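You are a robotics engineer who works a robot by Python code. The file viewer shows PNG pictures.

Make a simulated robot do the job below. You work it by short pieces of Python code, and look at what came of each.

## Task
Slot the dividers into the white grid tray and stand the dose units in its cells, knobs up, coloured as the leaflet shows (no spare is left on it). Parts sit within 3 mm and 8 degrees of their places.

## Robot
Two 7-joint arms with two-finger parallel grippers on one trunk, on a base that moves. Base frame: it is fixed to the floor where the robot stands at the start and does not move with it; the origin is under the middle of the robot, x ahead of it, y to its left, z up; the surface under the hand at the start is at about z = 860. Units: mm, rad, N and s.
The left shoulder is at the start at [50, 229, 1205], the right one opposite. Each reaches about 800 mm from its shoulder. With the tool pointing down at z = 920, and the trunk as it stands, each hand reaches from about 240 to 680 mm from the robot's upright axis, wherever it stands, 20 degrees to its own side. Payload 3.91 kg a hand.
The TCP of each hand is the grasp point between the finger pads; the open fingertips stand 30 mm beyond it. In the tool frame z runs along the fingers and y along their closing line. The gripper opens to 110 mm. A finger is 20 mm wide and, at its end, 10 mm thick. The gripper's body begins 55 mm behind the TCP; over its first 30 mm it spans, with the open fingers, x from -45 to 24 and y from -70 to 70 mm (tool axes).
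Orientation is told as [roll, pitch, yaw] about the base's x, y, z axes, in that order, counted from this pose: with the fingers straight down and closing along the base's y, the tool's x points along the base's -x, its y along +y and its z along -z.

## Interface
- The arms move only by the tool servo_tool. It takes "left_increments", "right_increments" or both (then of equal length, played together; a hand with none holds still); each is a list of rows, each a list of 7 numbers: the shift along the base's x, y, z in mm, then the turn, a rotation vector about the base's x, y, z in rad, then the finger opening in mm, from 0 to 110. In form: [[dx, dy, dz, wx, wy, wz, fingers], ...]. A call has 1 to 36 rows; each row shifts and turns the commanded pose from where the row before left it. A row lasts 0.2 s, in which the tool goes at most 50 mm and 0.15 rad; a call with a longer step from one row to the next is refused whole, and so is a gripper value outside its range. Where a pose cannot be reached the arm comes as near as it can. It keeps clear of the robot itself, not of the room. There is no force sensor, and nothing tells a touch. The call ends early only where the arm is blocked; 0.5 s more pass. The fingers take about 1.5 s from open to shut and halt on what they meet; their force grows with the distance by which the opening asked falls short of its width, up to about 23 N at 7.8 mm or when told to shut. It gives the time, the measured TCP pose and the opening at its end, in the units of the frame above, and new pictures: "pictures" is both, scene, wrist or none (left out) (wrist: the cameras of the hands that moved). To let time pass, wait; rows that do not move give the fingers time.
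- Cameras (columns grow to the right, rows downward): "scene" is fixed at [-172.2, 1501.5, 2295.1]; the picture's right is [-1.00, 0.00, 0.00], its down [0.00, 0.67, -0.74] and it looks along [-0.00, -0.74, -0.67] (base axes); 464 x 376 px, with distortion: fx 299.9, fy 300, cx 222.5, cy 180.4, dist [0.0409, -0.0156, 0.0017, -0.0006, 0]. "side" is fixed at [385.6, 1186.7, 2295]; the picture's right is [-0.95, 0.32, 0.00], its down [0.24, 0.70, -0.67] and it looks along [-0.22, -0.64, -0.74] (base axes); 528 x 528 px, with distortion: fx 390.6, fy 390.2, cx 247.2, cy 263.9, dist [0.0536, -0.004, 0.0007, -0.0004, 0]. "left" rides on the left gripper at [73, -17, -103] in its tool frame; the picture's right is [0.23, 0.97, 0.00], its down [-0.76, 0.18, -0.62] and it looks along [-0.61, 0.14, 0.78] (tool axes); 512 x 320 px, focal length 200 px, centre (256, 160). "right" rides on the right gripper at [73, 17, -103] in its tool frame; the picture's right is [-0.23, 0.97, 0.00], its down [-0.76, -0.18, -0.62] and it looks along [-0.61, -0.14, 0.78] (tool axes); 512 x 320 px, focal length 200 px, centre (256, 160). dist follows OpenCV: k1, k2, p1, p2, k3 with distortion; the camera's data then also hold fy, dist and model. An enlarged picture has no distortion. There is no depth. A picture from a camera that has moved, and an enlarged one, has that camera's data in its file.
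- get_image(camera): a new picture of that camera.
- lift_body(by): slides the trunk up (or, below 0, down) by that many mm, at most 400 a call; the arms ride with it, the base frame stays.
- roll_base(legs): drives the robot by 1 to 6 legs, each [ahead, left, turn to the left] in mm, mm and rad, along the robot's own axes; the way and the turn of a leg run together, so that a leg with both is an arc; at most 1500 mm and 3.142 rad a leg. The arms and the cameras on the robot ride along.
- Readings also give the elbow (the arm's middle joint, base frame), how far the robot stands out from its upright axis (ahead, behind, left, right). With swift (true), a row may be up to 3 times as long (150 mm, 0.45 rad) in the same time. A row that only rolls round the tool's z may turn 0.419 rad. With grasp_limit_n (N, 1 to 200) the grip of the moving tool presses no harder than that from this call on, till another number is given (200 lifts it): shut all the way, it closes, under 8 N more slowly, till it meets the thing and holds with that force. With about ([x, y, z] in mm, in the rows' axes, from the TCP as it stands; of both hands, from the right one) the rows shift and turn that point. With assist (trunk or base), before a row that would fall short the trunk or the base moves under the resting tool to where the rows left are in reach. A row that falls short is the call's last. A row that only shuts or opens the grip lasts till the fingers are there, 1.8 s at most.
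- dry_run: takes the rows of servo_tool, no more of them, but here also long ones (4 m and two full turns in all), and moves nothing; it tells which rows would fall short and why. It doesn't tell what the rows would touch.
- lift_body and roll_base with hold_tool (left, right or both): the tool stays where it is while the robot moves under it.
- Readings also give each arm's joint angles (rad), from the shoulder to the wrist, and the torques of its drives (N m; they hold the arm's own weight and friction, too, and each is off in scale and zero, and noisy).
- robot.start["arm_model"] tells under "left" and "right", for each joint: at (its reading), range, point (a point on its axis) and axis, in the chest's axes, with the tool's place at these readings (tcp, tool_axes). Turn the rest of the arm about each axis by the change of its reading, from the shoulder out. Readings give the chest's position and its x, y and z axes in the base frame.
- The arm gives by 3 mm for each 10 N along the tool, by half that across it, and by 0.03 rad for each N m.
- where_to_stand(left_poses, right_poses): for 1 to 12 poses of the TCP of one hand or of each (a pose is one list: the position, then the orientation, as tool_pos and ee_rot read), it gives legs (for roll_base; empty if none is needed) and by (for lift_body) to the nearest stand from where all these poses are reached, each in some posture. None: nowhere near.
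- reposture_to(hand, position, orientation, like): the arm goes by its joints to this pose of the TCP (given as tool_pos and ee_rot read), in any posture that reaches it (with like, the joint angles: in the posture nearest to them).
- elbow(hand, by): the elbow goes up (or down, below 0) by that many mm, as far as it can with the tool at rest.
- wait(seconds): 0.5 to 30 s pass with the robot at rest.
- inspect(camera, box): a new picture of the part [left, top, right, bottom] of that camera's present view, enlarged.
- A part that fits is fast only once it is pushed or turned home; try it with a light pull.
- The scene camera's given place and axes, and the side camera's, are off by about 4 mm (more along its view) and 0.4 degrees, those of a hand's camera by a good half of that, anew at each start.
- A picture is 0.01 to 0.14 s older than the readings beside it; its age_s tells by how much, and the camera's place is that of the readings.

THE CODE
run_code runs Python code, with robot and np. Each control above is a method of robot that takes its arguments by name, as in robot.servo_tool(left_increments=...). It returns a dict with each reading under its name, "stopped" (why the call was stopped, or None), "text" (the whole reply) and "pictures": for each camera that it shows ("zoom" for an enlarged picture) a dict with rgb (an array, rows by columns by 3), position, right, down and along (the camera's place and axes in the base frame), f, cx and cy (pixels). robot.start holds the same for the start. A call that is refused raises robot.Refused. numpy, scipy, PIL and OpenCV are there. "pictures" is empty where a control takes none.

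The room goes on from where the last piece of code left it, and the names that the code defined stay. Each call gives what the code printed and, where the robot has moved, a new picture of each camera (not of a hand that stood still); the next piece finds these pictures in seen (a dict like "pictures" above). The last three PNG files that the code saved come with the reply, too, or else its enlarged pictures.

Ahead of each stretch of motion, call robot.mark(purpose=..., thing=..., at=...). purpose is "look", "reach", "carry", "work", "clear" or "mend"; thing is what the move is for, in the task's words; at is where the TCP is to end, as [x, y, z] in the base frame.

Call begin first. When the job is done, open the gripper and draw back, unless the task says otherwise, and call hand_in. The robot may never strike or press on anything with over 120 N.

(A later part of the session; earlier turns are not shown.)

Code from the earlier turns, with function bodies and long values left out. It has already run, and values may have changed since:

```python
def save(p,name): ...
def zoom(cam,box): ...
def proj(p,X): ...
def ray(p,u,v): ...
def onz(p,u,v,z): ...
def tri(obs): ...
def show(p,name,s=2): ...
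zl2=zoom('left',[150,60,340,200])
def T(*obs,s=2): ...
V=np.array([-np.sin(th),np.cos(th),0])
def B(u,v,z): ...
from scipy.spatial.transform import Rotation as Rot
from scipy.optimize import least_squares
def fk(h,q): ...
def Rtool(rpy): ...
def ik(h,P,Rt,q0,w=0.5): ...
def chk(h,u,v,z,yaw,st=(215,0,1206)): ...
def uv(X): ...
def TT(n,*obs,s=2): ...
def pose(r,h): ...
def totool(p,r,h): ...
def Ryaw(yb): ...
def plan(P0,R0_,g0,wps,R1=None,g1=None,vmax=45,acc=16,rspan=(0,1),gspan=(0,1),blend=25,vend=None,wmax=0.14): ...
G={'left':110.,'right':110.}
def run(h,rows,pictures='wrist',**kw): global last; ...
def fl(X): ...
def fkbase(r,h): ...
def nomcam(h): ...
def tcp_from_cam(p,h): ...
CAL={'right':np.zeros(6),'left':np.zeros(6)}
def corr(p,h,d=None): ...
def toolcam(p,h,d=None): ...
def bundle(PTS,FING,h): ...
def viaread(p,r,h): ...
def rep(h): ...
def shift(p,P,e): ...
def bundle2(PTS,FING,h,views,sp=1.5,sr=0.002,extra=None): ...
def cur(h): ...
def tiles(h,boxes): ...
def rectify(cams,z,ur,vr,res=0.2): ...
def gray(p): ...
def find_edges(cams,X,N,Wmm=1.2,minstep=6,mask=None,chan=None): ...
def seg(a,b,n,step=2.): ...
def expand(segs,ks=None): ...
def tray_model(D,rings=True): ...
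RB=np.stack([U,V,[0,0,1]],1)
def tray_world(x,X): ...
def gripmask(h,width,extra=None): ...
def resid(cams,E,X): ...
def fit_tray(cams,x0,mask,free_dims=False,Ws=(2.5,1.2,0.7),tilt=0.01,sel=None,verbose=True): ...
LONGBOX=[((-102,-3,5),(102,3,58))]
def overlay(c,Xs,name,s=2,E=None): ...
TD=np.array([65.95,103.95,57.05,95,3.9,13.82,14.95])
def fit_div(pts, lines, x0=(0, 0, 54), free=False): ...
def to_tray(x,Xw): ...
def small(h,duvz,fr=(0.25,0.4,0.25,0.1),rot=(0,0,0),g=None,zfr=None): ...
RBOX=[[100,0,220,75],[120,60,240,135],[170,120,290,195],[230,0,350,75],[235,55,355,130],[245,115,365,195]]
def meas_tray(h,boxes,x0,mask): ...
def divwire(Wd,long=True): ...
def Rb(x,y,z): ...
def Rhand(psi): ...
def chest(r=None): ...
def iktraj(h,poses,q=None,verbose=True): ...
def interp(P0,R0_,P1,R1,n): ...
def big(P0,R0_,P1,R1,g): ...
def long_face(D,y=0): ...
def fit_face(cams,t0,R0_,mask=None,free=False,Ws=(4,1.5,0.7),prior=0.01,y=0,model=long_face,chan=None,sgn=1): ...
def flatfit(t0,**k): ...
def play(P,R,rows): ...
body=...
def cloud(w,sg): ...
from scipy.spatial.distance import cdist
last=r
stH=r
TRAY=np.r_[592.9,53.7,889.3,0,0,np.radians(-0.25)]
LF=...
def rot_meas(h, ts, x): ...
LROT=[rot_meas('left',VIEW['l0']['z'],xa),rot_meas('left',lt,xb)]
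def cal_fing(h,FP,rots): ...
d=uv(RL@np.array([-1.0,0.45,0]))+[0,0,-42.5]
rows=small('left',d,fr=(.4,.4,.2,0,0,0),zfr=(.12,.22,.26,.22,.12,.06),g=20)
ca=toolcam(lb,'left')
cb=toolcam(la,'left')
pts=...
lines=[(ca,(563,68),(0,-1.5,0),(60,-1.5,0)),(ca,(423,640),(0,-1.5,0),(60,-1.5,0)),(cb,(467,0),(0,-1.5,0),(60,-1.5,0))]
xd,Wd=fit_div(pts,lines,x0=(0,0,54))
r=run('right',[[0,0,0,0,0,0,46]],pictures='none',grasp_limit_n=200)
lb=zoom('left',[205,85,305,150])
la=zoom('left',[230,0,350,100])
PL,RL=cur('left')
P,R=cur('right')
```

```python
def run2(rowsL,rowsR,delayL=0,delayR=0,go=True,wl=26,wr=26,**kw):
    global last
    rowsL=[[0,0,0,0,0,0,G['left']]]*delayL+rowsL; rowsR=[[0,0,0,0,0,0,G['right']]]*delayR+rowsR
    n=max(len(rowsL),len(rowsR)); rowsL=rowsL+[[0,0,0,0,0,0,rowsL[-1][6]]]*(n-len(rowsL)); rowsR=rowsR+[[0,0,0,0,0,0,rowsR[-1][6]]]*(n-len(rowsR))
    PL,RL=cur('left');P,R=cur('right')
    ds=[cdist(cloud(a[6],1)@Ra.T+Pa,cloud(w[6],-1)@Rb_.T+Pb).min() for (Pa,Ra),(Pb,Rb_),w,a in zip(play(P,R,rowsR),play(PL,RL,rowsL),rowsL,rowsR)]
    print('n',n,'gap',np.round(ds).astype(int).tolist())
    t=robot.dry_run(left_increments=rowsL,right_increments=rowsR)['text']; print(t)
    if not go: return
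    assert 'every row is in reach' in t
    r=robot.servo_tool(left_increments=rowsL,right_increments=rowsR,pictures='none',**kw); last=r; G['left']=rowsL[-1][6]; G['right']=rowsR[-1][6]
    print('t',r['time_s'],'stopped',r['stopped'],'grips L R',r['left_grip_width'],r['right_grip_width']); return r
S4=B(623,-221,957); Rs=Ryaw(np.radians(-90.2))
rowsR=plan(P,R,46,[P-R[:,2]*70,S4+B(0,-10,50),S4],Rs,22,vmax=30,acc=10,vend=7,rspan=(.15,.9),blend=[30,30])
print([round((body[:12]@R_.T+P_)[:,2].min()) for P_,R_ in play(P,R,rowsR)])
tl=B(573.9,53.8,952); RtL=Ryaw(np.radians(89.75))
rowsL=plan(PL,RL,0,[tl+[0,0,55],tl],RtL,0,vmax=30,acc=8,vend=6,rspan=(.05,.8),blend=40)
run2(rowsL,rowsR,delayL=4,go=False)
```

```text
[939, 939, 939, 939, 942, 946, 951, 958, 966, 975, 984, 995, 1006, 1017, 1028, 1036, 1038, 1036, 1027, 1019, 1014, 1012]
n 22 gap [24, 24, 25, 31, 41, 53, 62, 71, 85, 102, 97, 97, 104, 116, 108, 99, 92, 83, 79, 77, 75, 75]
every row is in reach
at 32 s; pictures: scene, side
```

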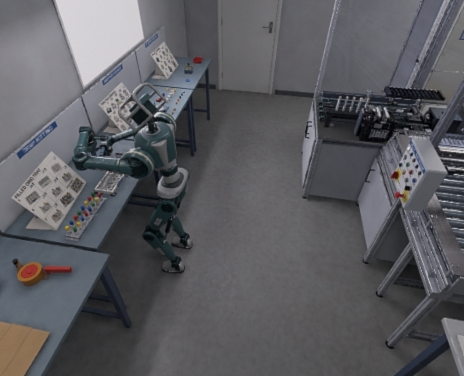

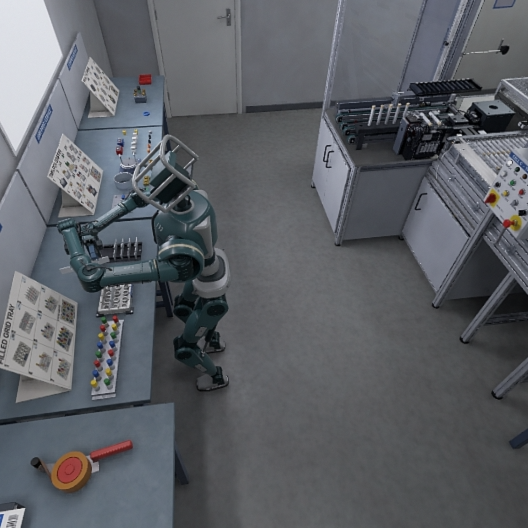

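```python
rowsR=plan(P,R,46,[P-R[:,2]*70,S4+B(0,-10,50),S4],Rs,22,vmax=30,acc=10,vend=7,rspan=(.15,.9),gspan=(.2,.9),blend=[30,30])
dv=np.array([[x,0,z] for x in np.linspace(-101,101,21) for z in(22,54)],float)
rl=[[0]*7]*4+rowsL; rl+=[[0]*7]*(len(rowsR)-len(rl))
gap=[cdist(cloud(a[6],1)@Ra.T+Pa,dv@Rb_.T+Pb).min() for (Pa,Ra),(Pb,Rb_),a in zip(play(P,R,rowsR),play(PL,RL,rl),rowsR)]
print(np.round(gap)); assert min(gap[4:])>25
robot.mark(purpose='carry',thing='long divider',at=fl(tl))
r=run2(rowsL,rowsR,delayL=4); rep('left'); rep('right')
la=zoom('left',[92,0,422,200]); show(la,'a.png')
lb=zoom('left',[205,85,305,150]); show(lb,'b.png')
lc=zoom('left',[215,25,315,88]); show(lc,'c.png')
```

```text
[  8.  13.  23.  35.  47.  61.  73.  84.  92.  96.  99. 105. 114. 126. 140. 155. 166. 155. 149. 146. 143. 141.]
n 22 gap [24, 24, 24, 30, 40, 52, 61, 70, 84, 101, 97, 97, 104, 116, 108, 99, 92, 83, 79, 77, 75, 75]
every row is in reach
t 36.5 stopped None grips L R 2.5 21.9
  cam-tcp uvz [574.47  52.88 953.23] rpy(bench,deg) [-0.38 -0.14 90.02]
  cam-tcp uvz [ 622.24 -220.05  958.28] rpy(bench,deg) [ -0.02   0.03 -90.22]
at 37 s; pictures: scene, right, left, side, a.png, b.png, c.png
```

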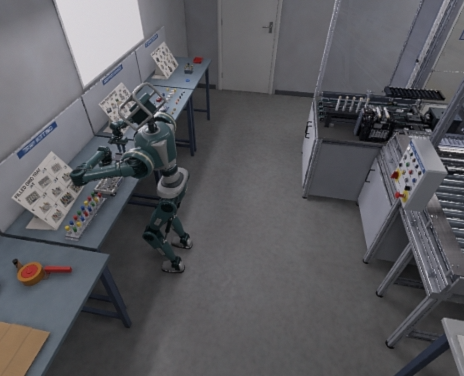

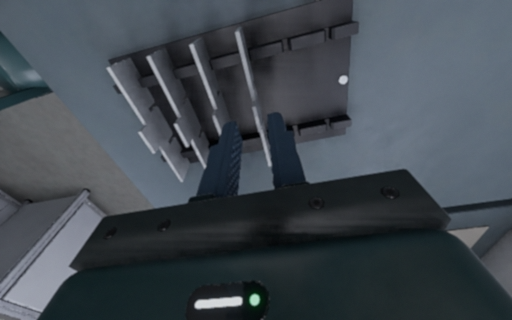

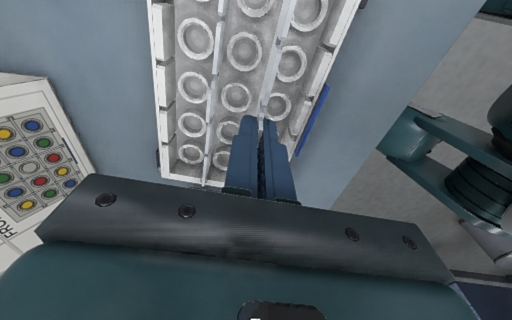

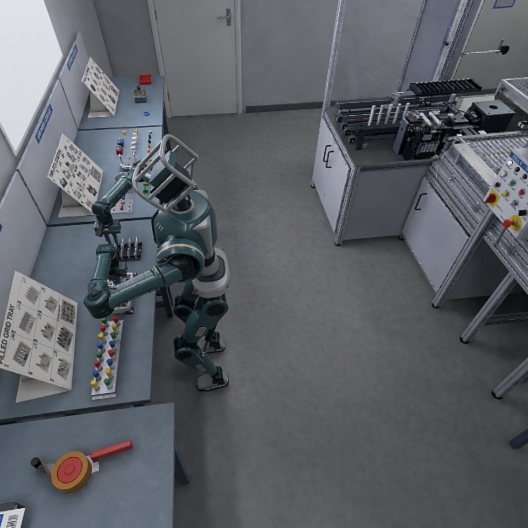

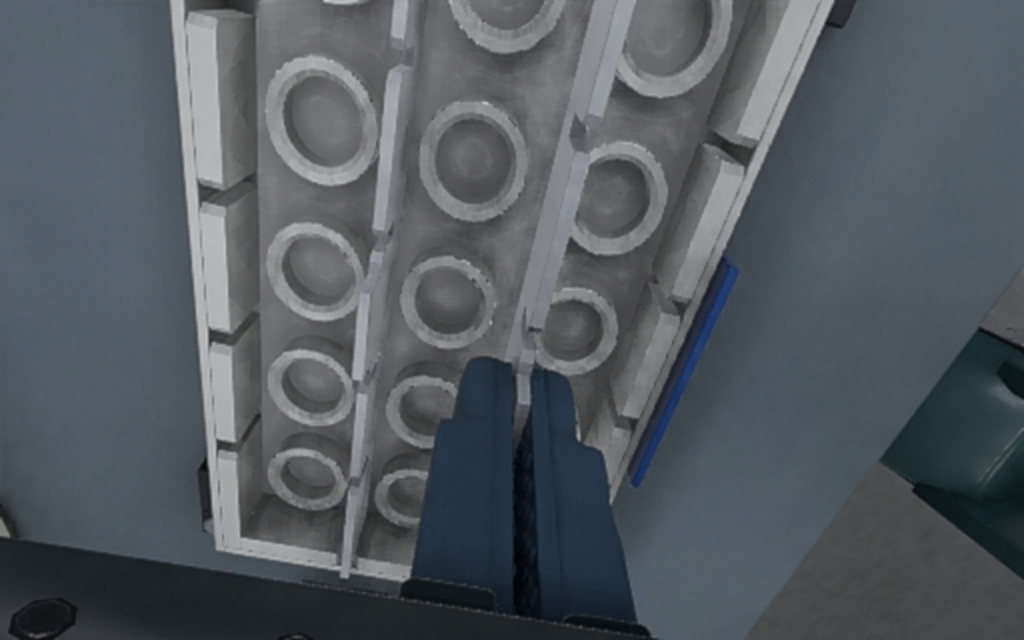

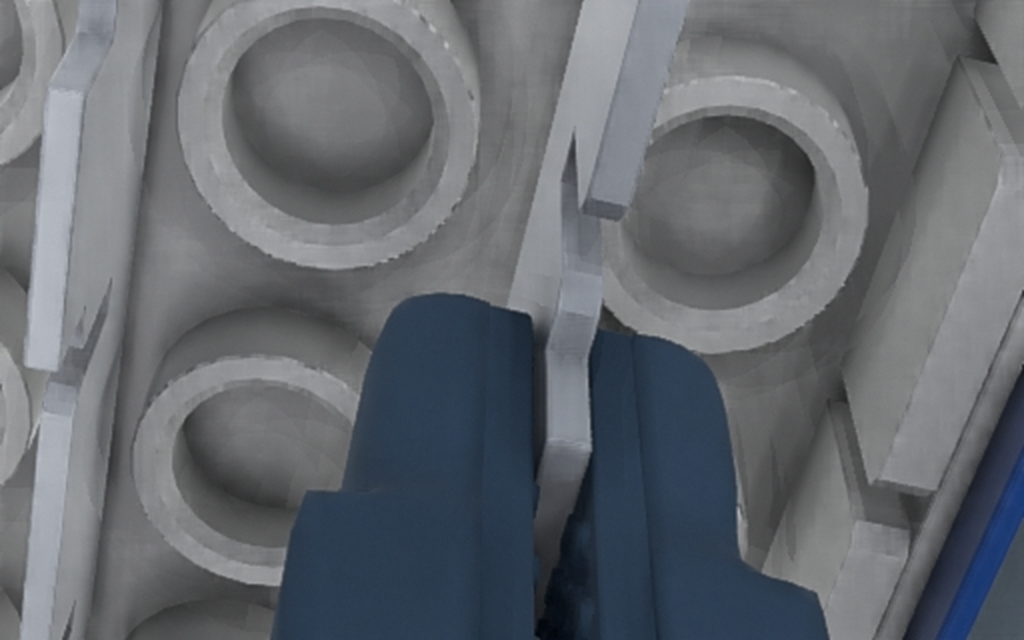

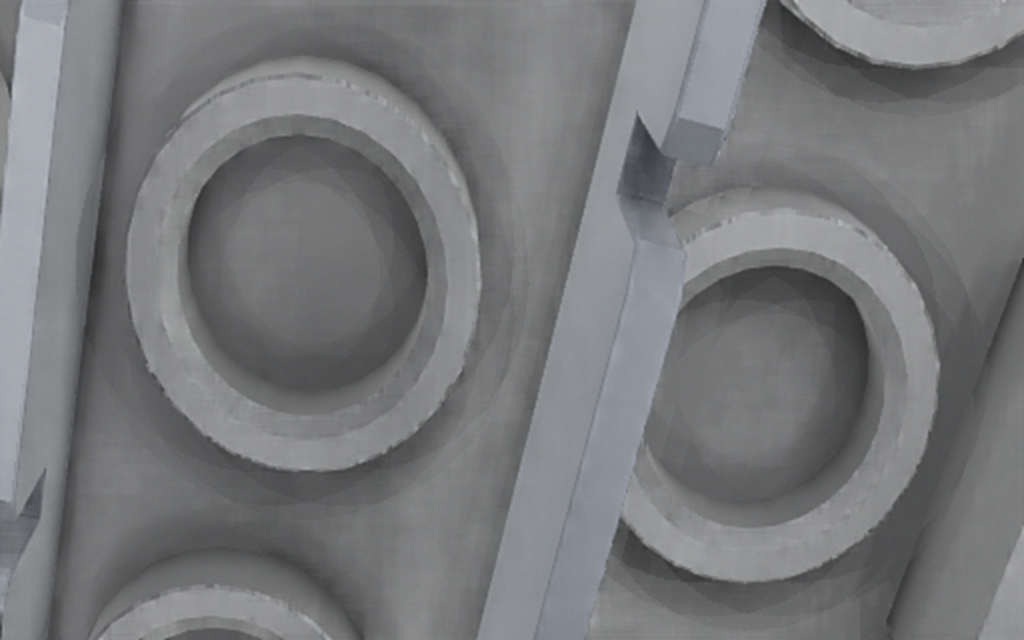

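```python
ca=toolcam(lb,'left'); cb=toolcam(lc,'left')
pts=[]
for c,a,b,x,h in [(ca,(586,198),(630,207),23,32),(ca,(581,212),(621,220),21,30),(ca,(564,268),(602,275),17,30),(ca,(555,311),(597,319),15,32),(ca,(547,350),(588,357),12,32),(ca,(547,438),(591,446),12,44),
  (cb,(676,117),(726,127),61,32),(cb,(663,156),(712,166),59,30),(cb,(638,238),(685,248),55,30),(cb,(629,290),(679,300),53,32),(cb,(618,193),(665,203),55,15.6)]:
    pts+=[(c,a,(x,-1.5,h)),(c,b,(x,1.5,h))]
lines=[(c,q,(0,-1.5,0),(60,-1.5,0)) for c,q in[(ca,(583,0)),(ca,(506,305)),(cb,(635,0)),(cb,(478,640))]]
xd,Wd=fit_div(pts,lines,x0=(0,0,54))
# occlusion by things already in the tray (boxes in tray axes)
OCC=[((17,-101,-26),(21,101,7)),((17,-13,0),(21,13,19))]
def occmask(m0,xt):
    def m(c,X):
        ok=m0(c,X); o=to_tray(xt,c['position']); D=to_tray(xt,X)-o
        for lo,hi in OCC:
            t1=(np.array(lo)-0.8-o)/D; t2=(np.array(hi)+0.8-o)/D
            tn=np.minimum(t1,t2).max(1); tf=np.maximum(t1,t2).min(1); ok&=~((tn<tf)&(tn<1)&(tf>0))
        return ok
    return m
LBOX=[[512-b[2],b[1],512-b[0],b[3]] for b in RBOX]
x9,P,R,t9,c9=meas_tray('left',LBOX,TRAY,occmask(gripmask('left',3,LONGBOX),TRAY))
print(to_tray(x9,Wd([[100,0,0],[0,0,0],[-100,0,0],[0,0,32]])@R.T+P))
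overlay(corr(la,'left'),[(tray_world(x9,tray_model(TD)[0])[0],(255,0,0))],'a.png')
```

```text
div [-0.27 -0.18 53.07] [-0.15 -0.05  0.08] sd [0.04 0.05 0.16 0.12 0.23 0.07]
[-0.53 -0.19  0.55 -0.38 -1.64  0.97 -0.36 -3.64  0.24  0.76  2.25 -1.42 -0.29  4.2   2.35  0.68 -2.82  2.43 -1.28 -1.98 -2.01  0.21  0.27 -0.98
  0.07  1.49  1.75 -2.71 -2.55  3.83  3.28 -5.04 -3.14  1.08  2.12 -2.63 -0.35  4.33  4.24 -1.74 -3.68  2.43  0.76 -1.96 -1.49 -0.02  1.88  0.07
  0.64  1.49 -1.75]
tray [594.44  53.04 890.19] [-0.02 -0.13 -0.18]  n 321 mad 0.095
[[ -18.85 -100.01    9.96]
 [ -19.08   -0.01   10.34]
 [ -19.3    99.99   10.73]
 [ -19.13   -0.13   42.35]]
at 37 s; pictures: a.png
```

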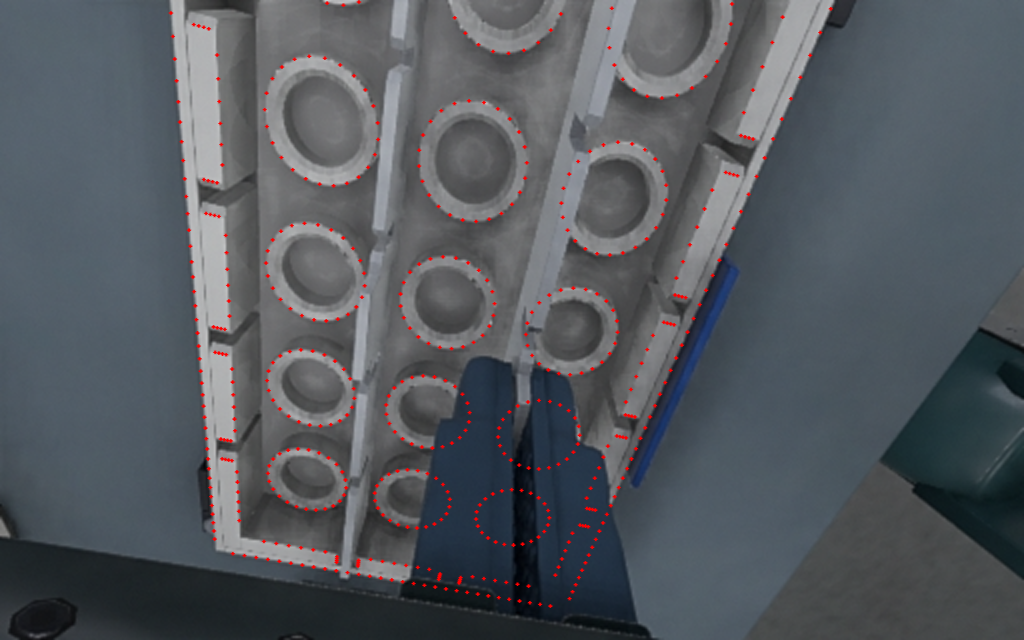

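```python
P,R=cur('left')
robot.mark(purpose='carry',thing='long divider',at=fl(P+[0,0,-16.5]))
r=run('left',small('left',(0,0,-16.5),fr=(.2,.32,.26,.15,.07),rot=(0,0,-0.001)))
x9,P,R,t9,c9=meas_tray('left',LBOX,TRAY,occmask(gripmask('left',3,LONGBOX),TRAY))
print(to_tray(x9,Wd([[100,0,0],[0,0,0],[-100,0,0],[0,0,32]])@R.T+P)); print(r['left_joint torques'])
zq=zoom('left',[205,0,305,130]); overlay(toolcam(zq,'left'),[(divwire(Wd),(255,0,0))],'a.png')
```

```text
t 37.9 left uvz [574.77  53.57 936.3 ] rot [-0.007, -0.004, 1.367] grip 2.5 stopped None n 5
tray [593.64  52.98 889.76] [-0.1  -0.22 -0.28]  n 273 mad 0.086
[[-18.44 -99.96  -5.99]
 [-18.63   0.05  -5.6 ]
 [-18.83 100.05  -5.22]
 [-18.66  -0.08  26.4 ]]
[9.27, 0.06, 3.44, 0.4, 0.16, 0.1, -0.07]
at 38 s; pictures: scene, left, side, a.png
```

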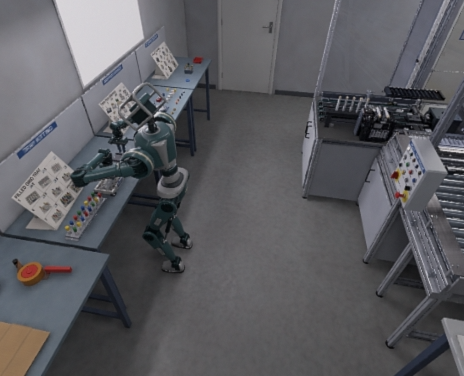

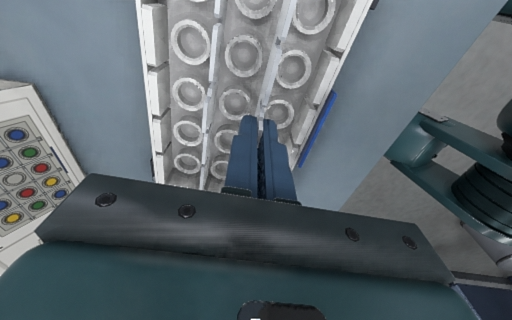

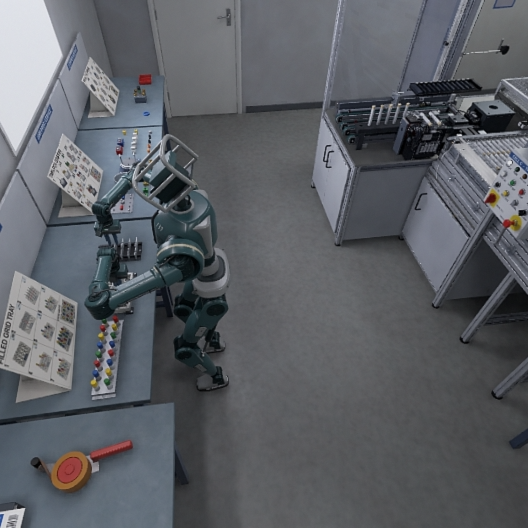

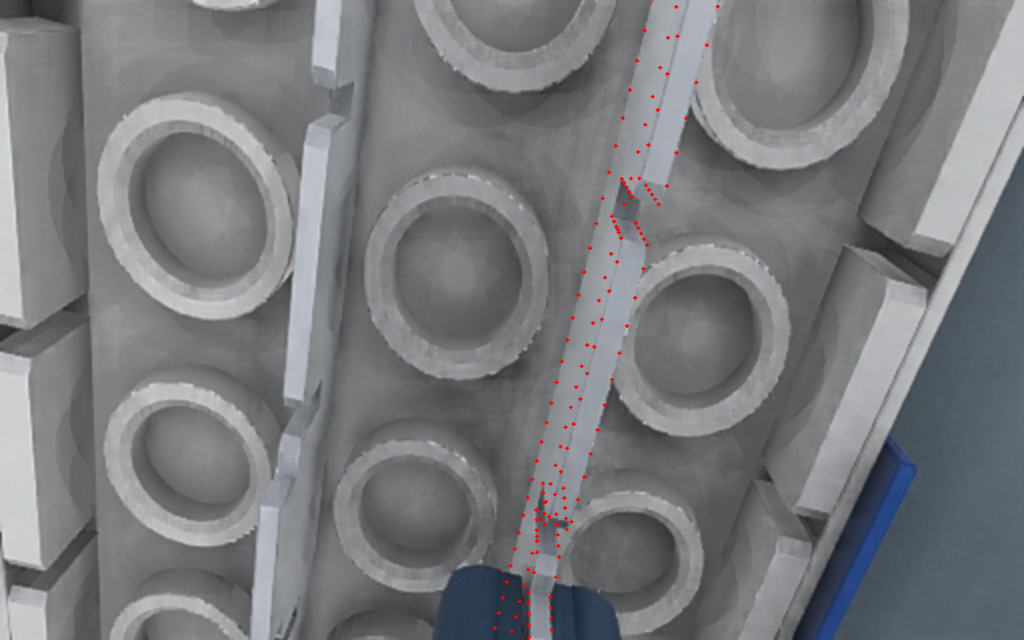

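```python
P,R=cur('left')
robot.mark(purpose='carry',thing='long divider',at=fl(P+[0,0,-21.6]))
r=run('left',small('left',(-0.3,0,-21.6),fr=(1,0,0,0,0),zfr=(.15,.3,.3,.17,.08)))
x9,P,R,t9,c9=meas_tray('left',LBOX,TRAY,occmask(gripmask('left',3,LONGBOX),TRAY))
print(to_tray(x9,Wd([[100,0,0],[0,0,0],[-100,0,0],[0,0,32]])@R.T+P)); print(r['left_joint torques'])
zq=zoom('left',[205,0,305,130]); overlay(toolcam(zq,'left'),[(divwire(Wd),(255,0,0))],'a.png')
ra=zoom('right',[100,15,300,190]); show(ra,'b.png')
rb=zoom('right',[200,20,310,175]); show(rb,'c.png')
```

```text
t 39.1 left uvz [574.93  52.78 917.1 ] rot [-0.007, 0.003, 1.367] grip 2.5 stopped None n 5
tray [593.97  52.55 889.9 ] [-0.03 -0.12 -0.18]  n 234 mad 0.089
[[ -18.48 -100.67  -25.54]
 [ -18.54   -0.67  -25.58]
 [ -18.61   99.34  -25.62]
 [ -18.61   -0.65    6.42]]
[8.38, 1.62, 2.48, 0.69, 0.14, 0.26, -0.02]
at 39 s; pictures: scene, left, side, a.png, b.png, c.png
```

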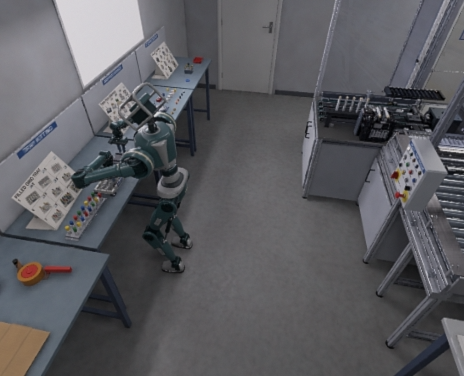

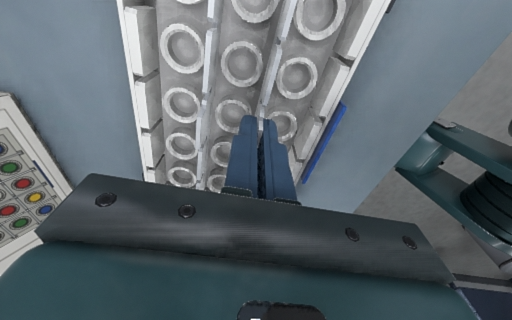

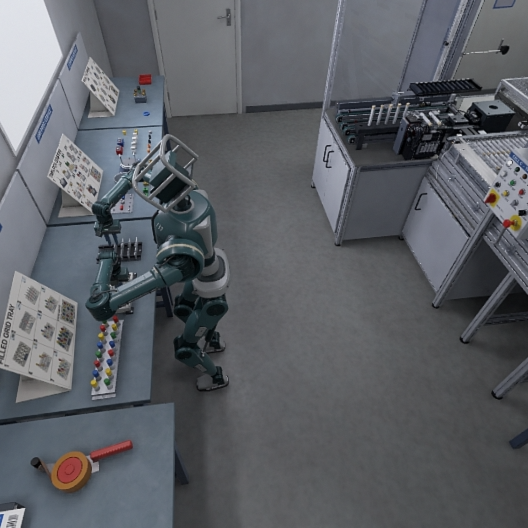

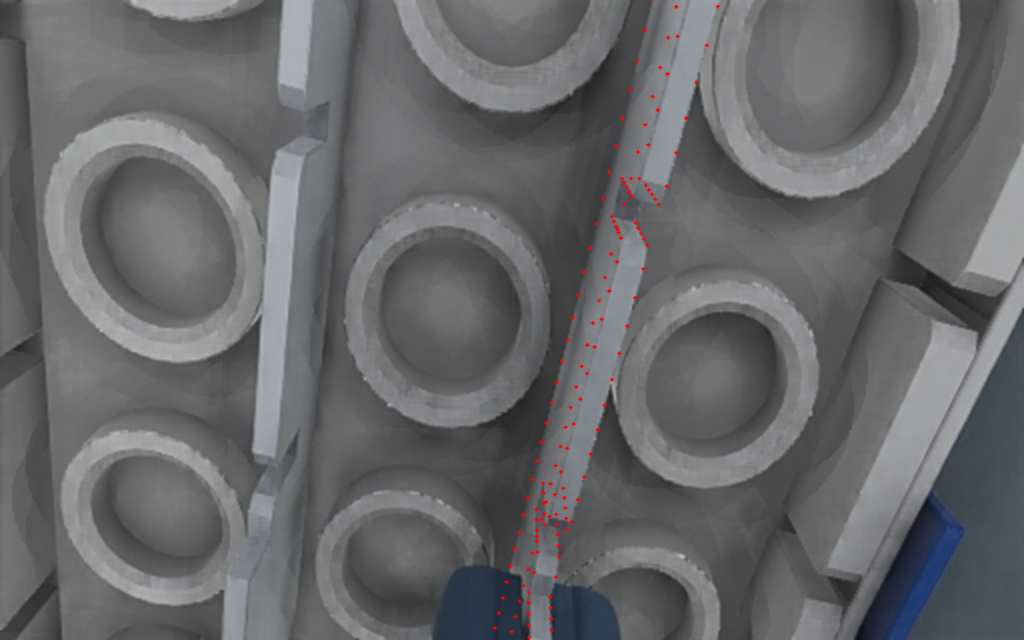

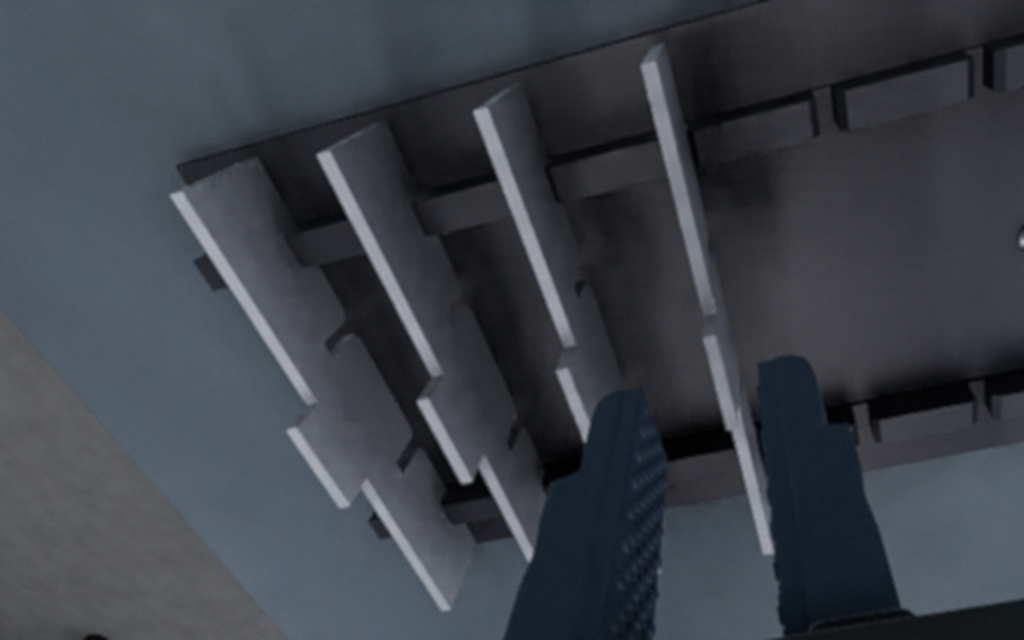

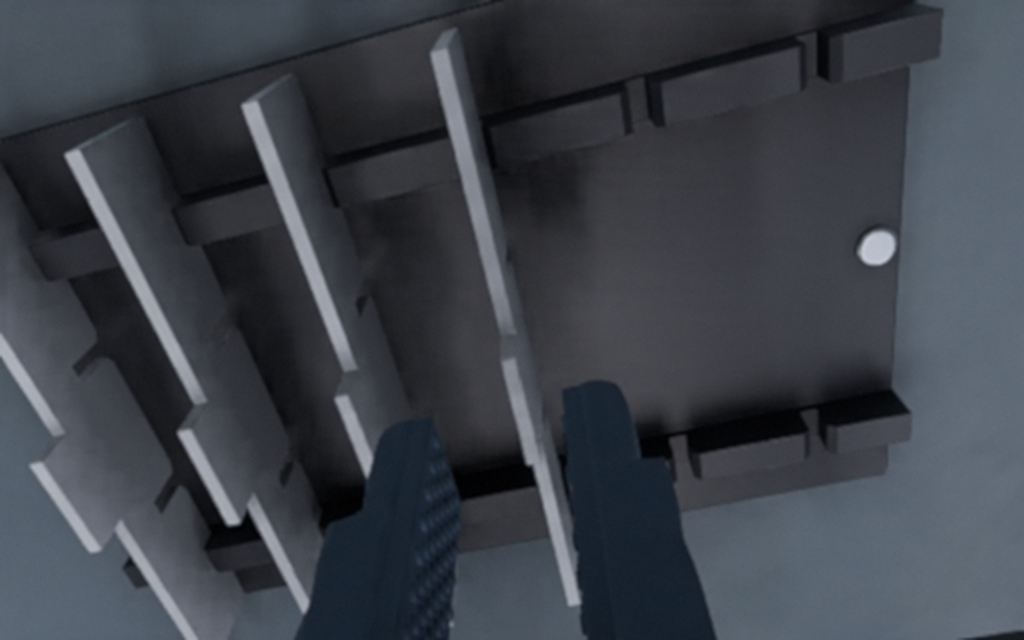

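```python
OCC+=[((-21,-101,-26),(-17,101,7)),((-21,-13,0),(-17,13,19))]
LS=62.4
def short_top(L=LS):
    S=[]
    def s(a,b,n,k): S.append((np.array(a,float),np.array(b,float),np.array(n,float),k))
    for y in(1,-1):
        s((16,1.5*y,32),(60,1.5*y,32),(0,y,0),20); s((-60,1.5*y,32),(-24,1.5*y,32),(0,y,0),12); s((-10,1.5*y,44),(10,1.5*y,44),(0,y,0),10)
    for e in(1,-1):
        s((e*L,-.8,32),(e*L,.8,32),(e,0,0),4); s((e*12,-.8,44),(e*12,.8,44),(e,0,0),4)
    s((12,-.8,32),(12,.8,32),(-1,0,0),4)
    return expand(S)
def fit_short(cams,t0,R0_,mask=None,Ws=(1.4,1.0,0.6),prior=(.003,.003,.03),zprior=None,verbose=True):
    x=np.r_[t0,0,0,0.]; X,N=short_top()
    def W(x,X): return (X-[0,0,32])@(Rot.from_rotvec(x[3:6]).as_matrix()@R0_).T+R0_@[0,0,32]+x[:3]
    for Wm in Ws:
        R=Rot.from_rotvec(x[3:6]).as_matrix()@R0_; Nw=np.c_[N[:,:3]@R.T,N[:,3:]@R.T]
        side=np.abs(N[:,1])>0; E=[]
        for sel,w in((np.where(side)[0],Wm),(np.where(~side)[0],Wm*2)):
            E+=[(sel[e[0]],)+e[1:] for e in find_edges(cams,W(x,X)[sel],Nw[sel],w,mask=mask,minstep=4)]
        s=least_squares(lambda v:np.r_[resid(cams,E,W(v,X))/0.12,v[3:6]/np.array(prior),[] if zprior is None else [(v[2]-zprior[0])/zprior[1]]],x,loss='soft_l1' if Wm>1 else 'cauchy',x_scale=np.r_[1,1,1,.01,.01,.01]); x=s.x
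    if verbose: print('short',x[:3],np.degrees(x[3:6]),'n',len(E),'mad',np.median(np.abs(s.fun[:len(E)])*.12).round(3),'ends',np.round([s.fun[i]*.12 for i,e in enumerate(E) if not side[e[0]]],2))
    return x,(lambda X:W(x,np.atleast_2d(np.array(X,float))))
rs=[ra,rb]+tiles('right',[[205,20,305,83],[205,70,305,133],[215,115,315,178],[105,35,225,110],[120,100,240,190]])
cs=[corr(p,'right') for p in rs]
Rsh=Rb(np.array([0,1,0]),np.array([-1,0,0]),np.array([0,0,1]))
SH=[]
for (a,b) in [((650,65),(768,553)),((482,110),None),((324,153),None),((177,196),(445,609))]:
    X=onz(cs[0],a[0]/2,a[1]/2,896); t0=X-LS*V-[0,0,32]
    x,W_=fit_short(cs,t0,Rsh,gripmask('right',22)); SH.append((x,W_)); print(uv(x[:3]))
overlay(cs[0],[(W_(short_top()[0]),(255,0,0)) for x,W_ in SH],'a.png')
P,R=tcp_from_cam(ra,'right'); print(uv(P))
```

```text
short [ 566.07 -343.15  866.1 ] [-0.13 -0.04 -0.36] n 103 mad 0.025 ends [-0.03 -0.    0.07  0.15 -0.02 -0.01  0.   -0.    0.    0.   -0.01 -0.03 -0.01 -0.01 -0.02 -0.02  0.43  0.19  0.04  0.  ]
[ 623.51 -222.32  866.1 ]
short [ 532.88 -335.99  866.38] [ 0.05 -0.02 -0.37] n 62 mad 0.027 ends [-0.02  0.07  0.07  0.07  0.03  0.03  0.03  0.03  0.05  0.03 -0.03 -0.11]
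[ 589.56 -221.98  866.38]
short [ 499.73 -328.84  866.51] [ 0.05  0.05 -0.41] n 83 mad 0.016 ends [ 0.06 -0.01 -0.03 -0.02  0.05  0.04  0.02 -0.01  0.03  0.02  0.01  0.03 -0.02 -0.    0.01  0.02]
[ 555.64 -221.64  866.51]
short [ 466.35 -321.86  866.22] [ 0.01  0.31 -0.35] n 104 mad 0.02 ends [ 0.   -0.02 -0.02 -0.03  0.06  0.06  0.06  0.06 -0.01 -0.01 -0.02 -0.02  0.1   0.1   0.1   0.11 -0.02 -0.01 -0.01 -0.02]
[ 521.54 -221.51  866.22]
[ 621.51 -219.8   957.77]
at 39 s; pictures: a.png
```

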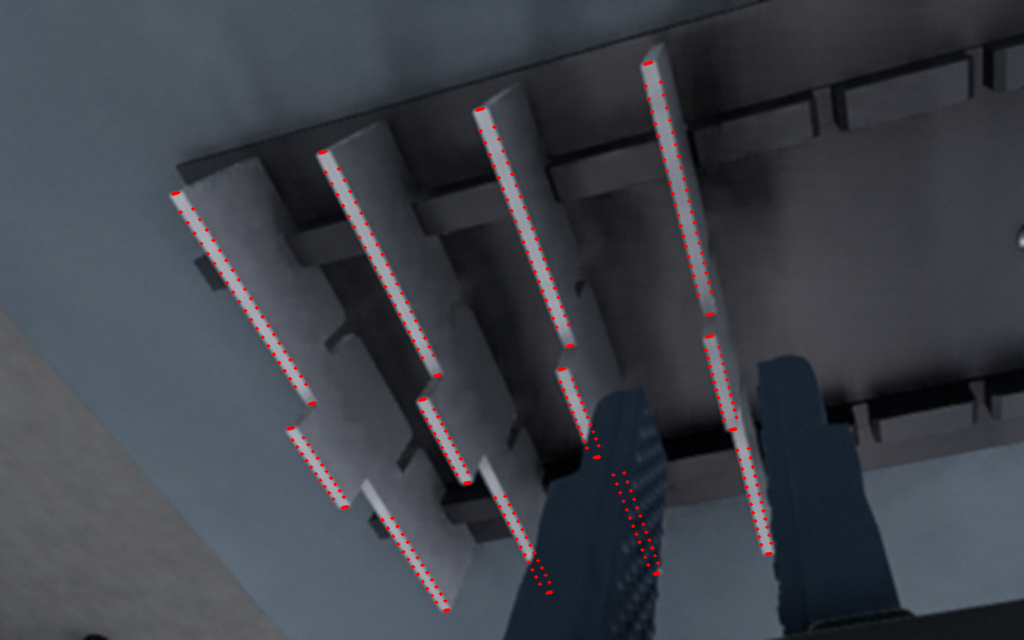

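```python
c=corr(zl2,'left')
for n,a,b in [('y2',(263,262),(578,166)),('g3',(379,308),(565,265)),('b4',(488,350),(552,368)),('r5',(590,390),(538,474)),('g8',(862,496),(494,817)),('fy8',(794,569),(340,834)),('fr2',(232,368),(440,180))]:
    print(n,[uv(onz(c,a[0]/2,a[1]/2,z)) for z in(920,925,930)])
c2=corr(stH['pictures']['left'],'left')
show(stH['pictures']['left'],'a.png',3)
print(uv(c2['position']))
```

```text
y2 [array([578.43, 271.42, 920.  ]), array([575.39, 272.01, 925.  ]), array([572.35, 272.6 , 930.  ])]
g3 [array([578.83, 313.06, 920.  ]), array([575.79, 312.92, 925.  ]), array([572.74, 312.78, 930.  ])]
b4 [array([578.75, 354.77, 920.  ]), array([575.7, 353.9, 925. ]), array([572.66, 353.03, 930.  ])]
r5 [array([578.95, 396.54, 920.  ]), array([575.9 , 394.94, 925.  ]), array([572.86, 393.34, 930.  ])]
g8 [array([579.26, 522.39, 920.  ]), array([576.21, 518.59, 925.  ]), array([573.16, 514.8 , 930.  ])]
fy8 [array([627.44, 521.09, 920.  ]), array([623.55, 517.32, 925.  ]), array([619.65, 513.55, 930.  ])]
fr2 [array([626.32, 271.04, 920.  ]), array([622.45, 271.63, 925.  ]), array([618.57, 272.22, 930.  ])]
[ 635.72  -46.51 1188.26]
at 39 s; pictures: a.png
```

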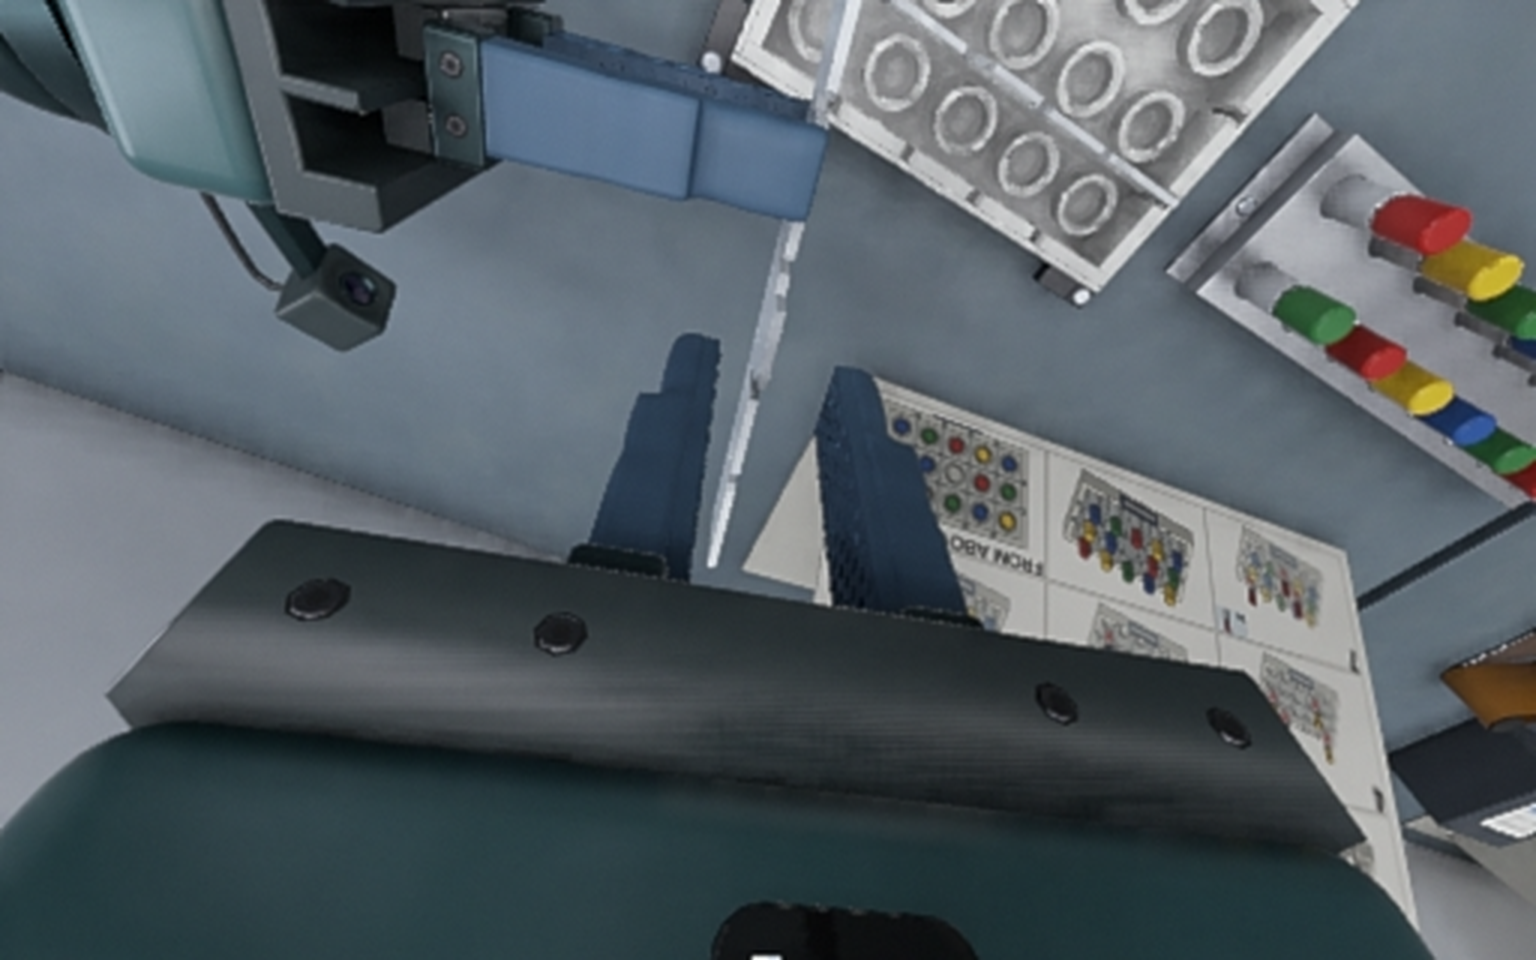

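```python
PL,RL=cur('left'); P,R=cur('right')
robot.mark(purpose='clear',thing='long divider',at=fl(PL))
r=run('left',[[0,0,0,0,0,0,16]],pictures='none'); PL,RL=cur('left')
tl=B(571.7,473,987)
rowsL=plan(PL,RL,16,[B(574,53,995),tl+[0,0,8],tl],Ryaw(np.radians(89.7)),34,vmax=48,acc=12,vend=10,gspan=(.15,.8),blend=[38,10])
rowsR=small('right',(2.0,-2.5,-37.7),fr=(.4,.4,.2,0,0,0),zfr=(.12,.22,.26,.22,.12,.06),rot=(0,0,np.radians(-0.15)),g=16)
robot.mark(purpose='reach',thing='short divider',at=fl(P+B(2,-2.5,-37.7)))
r=run2(rowsL,rowsR,delayR=max(0,len(rowsL)-7))
SBOX=[[200,0,300,63],[205,45,305,108],[205,85,305,150],[215,125,315,190]]
Rst=np.diag([1.,-1,-1])
def short_in_tool(t0=(0,0,54),w=3,**k):
    ts=tiles('right',SBOX); ct=[toolcam(p,'right') for p in ts]
    def mask(c,X):
        ok=np.ones(len(X),bool)
        if w<8: ok&=X[:,0]>11
        return ok
    x,W_=fit_short(ct,np.array(t0,float),Rst,mask,**k); return x,W_,ct
x,Ws,ct=short_in_tool(w=16,Ws=(2,1.4,1,.6),prior=(.005,.005,.02))
zq=zoom('right',[205,0,305,190]); overlay(toolcam(zq,'right'),[(Ws(short_top()[0]),(255,0,0))],'a.png')
la=zoom('left',[130,0,380,200]); show(la,'b.png')
```

```text
t 39.6 left uvz [575.01  52.39 914.7 ] rot [-0.004, -0.005, 1.366] grip 16.5 stopped None n 1
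n 15 gap [72, 74, 75, 106, 150, 195, 239, 284, 330, 375, 420, 455, 480, 495, 496]
every row is in reach
t 43.0 stopped None grips L R 34.3 16.1
short [ 0.58 -0.07 54.22] [-0.06 -0.16  0.16] n 94 mad 0.04 ends [-0.01 -1.09 -0.86 -0.59 -0.11 -0.02  0.02 -0.   -0.05 -0.05 -0.02 -0.03  0.03 -0.   -0.02 -0.01]
at 43 s; pictures: scene, right, left, side, a.png, b.png
```

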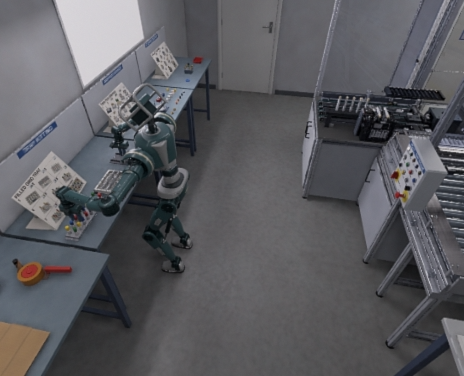

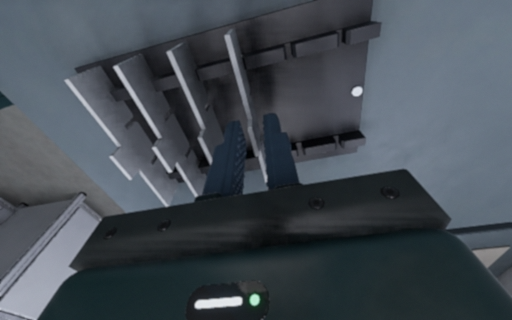

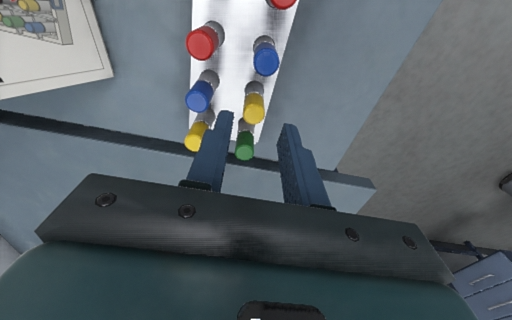

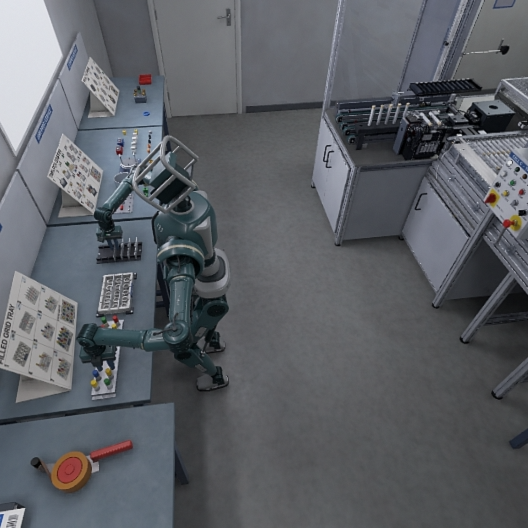

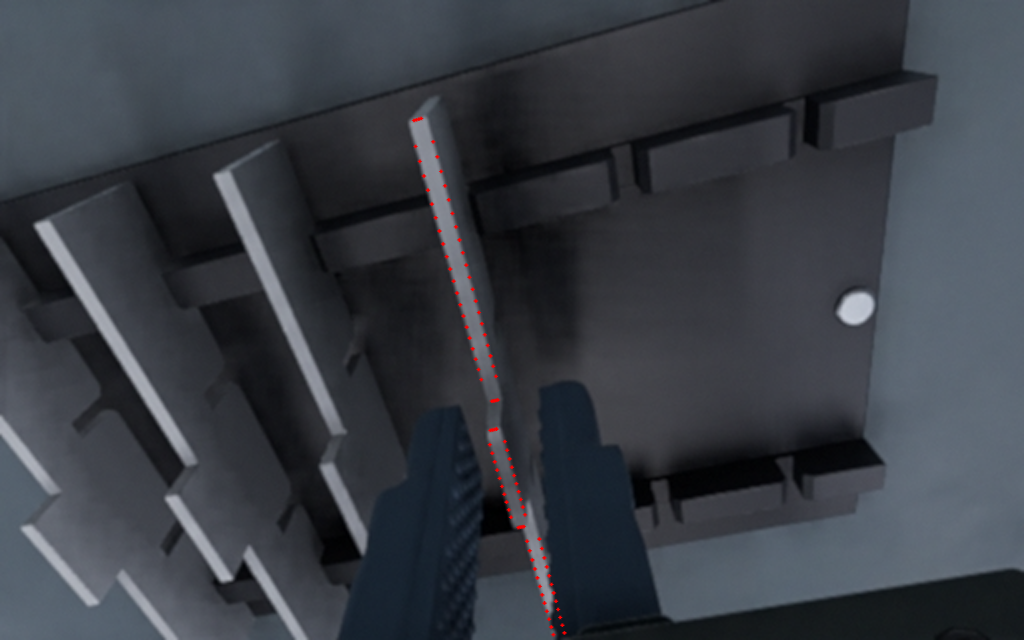

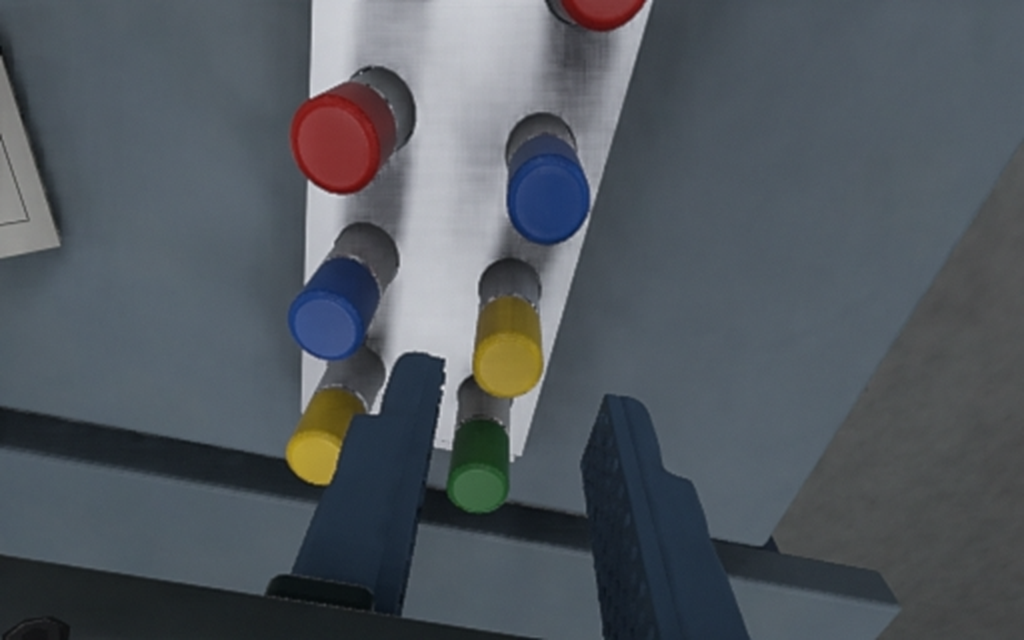

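```python
P,R=cur('right')
robot.mark(purpose='reach',thing='short divider',at=fl(P))
r=run('right',[[0,0,0,0,0,0,0]],pictures='none'); assert 1.5<r['right_grip_width']<4
xs,Ws,ct=short_in_tool(t0=x[:3],Ws=(1.4,1,.6),prior=(.003,.002,.01),zprior=(x[2],0.25))
def tray_pt(u,v,z): return tray_world(TRAY,np.array([[u,v,z]],float))[0][0]
def carry_short(vs,xs):
    P,R=cur('right'); Rt=Ryaw(np.radians(-0.25))
    tgt=tray_pt(0,vs,11.5)-Rt@xs[:3]; 
    rows=plan(P,R,0,[[P[0],P[1],992],[tgt[0],tgt[1],992],tgt],Rt,0,vmax=42,acc=11,vend=7,rspan=(.17,.85),blend=[22,26],wmax=.145)
    t=robot.dry_run(right_increments=rows)['text']; assert 'every row is in reach' in t,t
    robot.mark(purpose='carry',thing='short divider',at=fl(tgt))
    return run('right',rows,pictures='none')
r=carry_short(57,xs)
za=zoom('right',[20,0,420,200]); show(za,'a.png')
zb=zoom('right',[200,0,300,150]); show(zb,'b.png')
```

```text
t 43.6 right uvz [ 624.45 -222.28  919.9 ] rot [-0.002, 0.0, -1.775] grip 2.3 stopped None n 1
short [ 0.67 -0.08 54.22] [-0.01 -0.03  0.17] n 52 mad 0.041 ends [ 0.01 -1.07 -0.83 -0.58 -0.16 -0.15 -0.15  0.2  -0.06 -0.05 -0.04 -0.06]
t 48.1 right uvz [594.81 111.58 955.7 ] rot [0.003, -0.009, -0.208] grip 2.3 stopped None n 21
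at 48 s; pictures: scene, right, side, a.png, b.png
```

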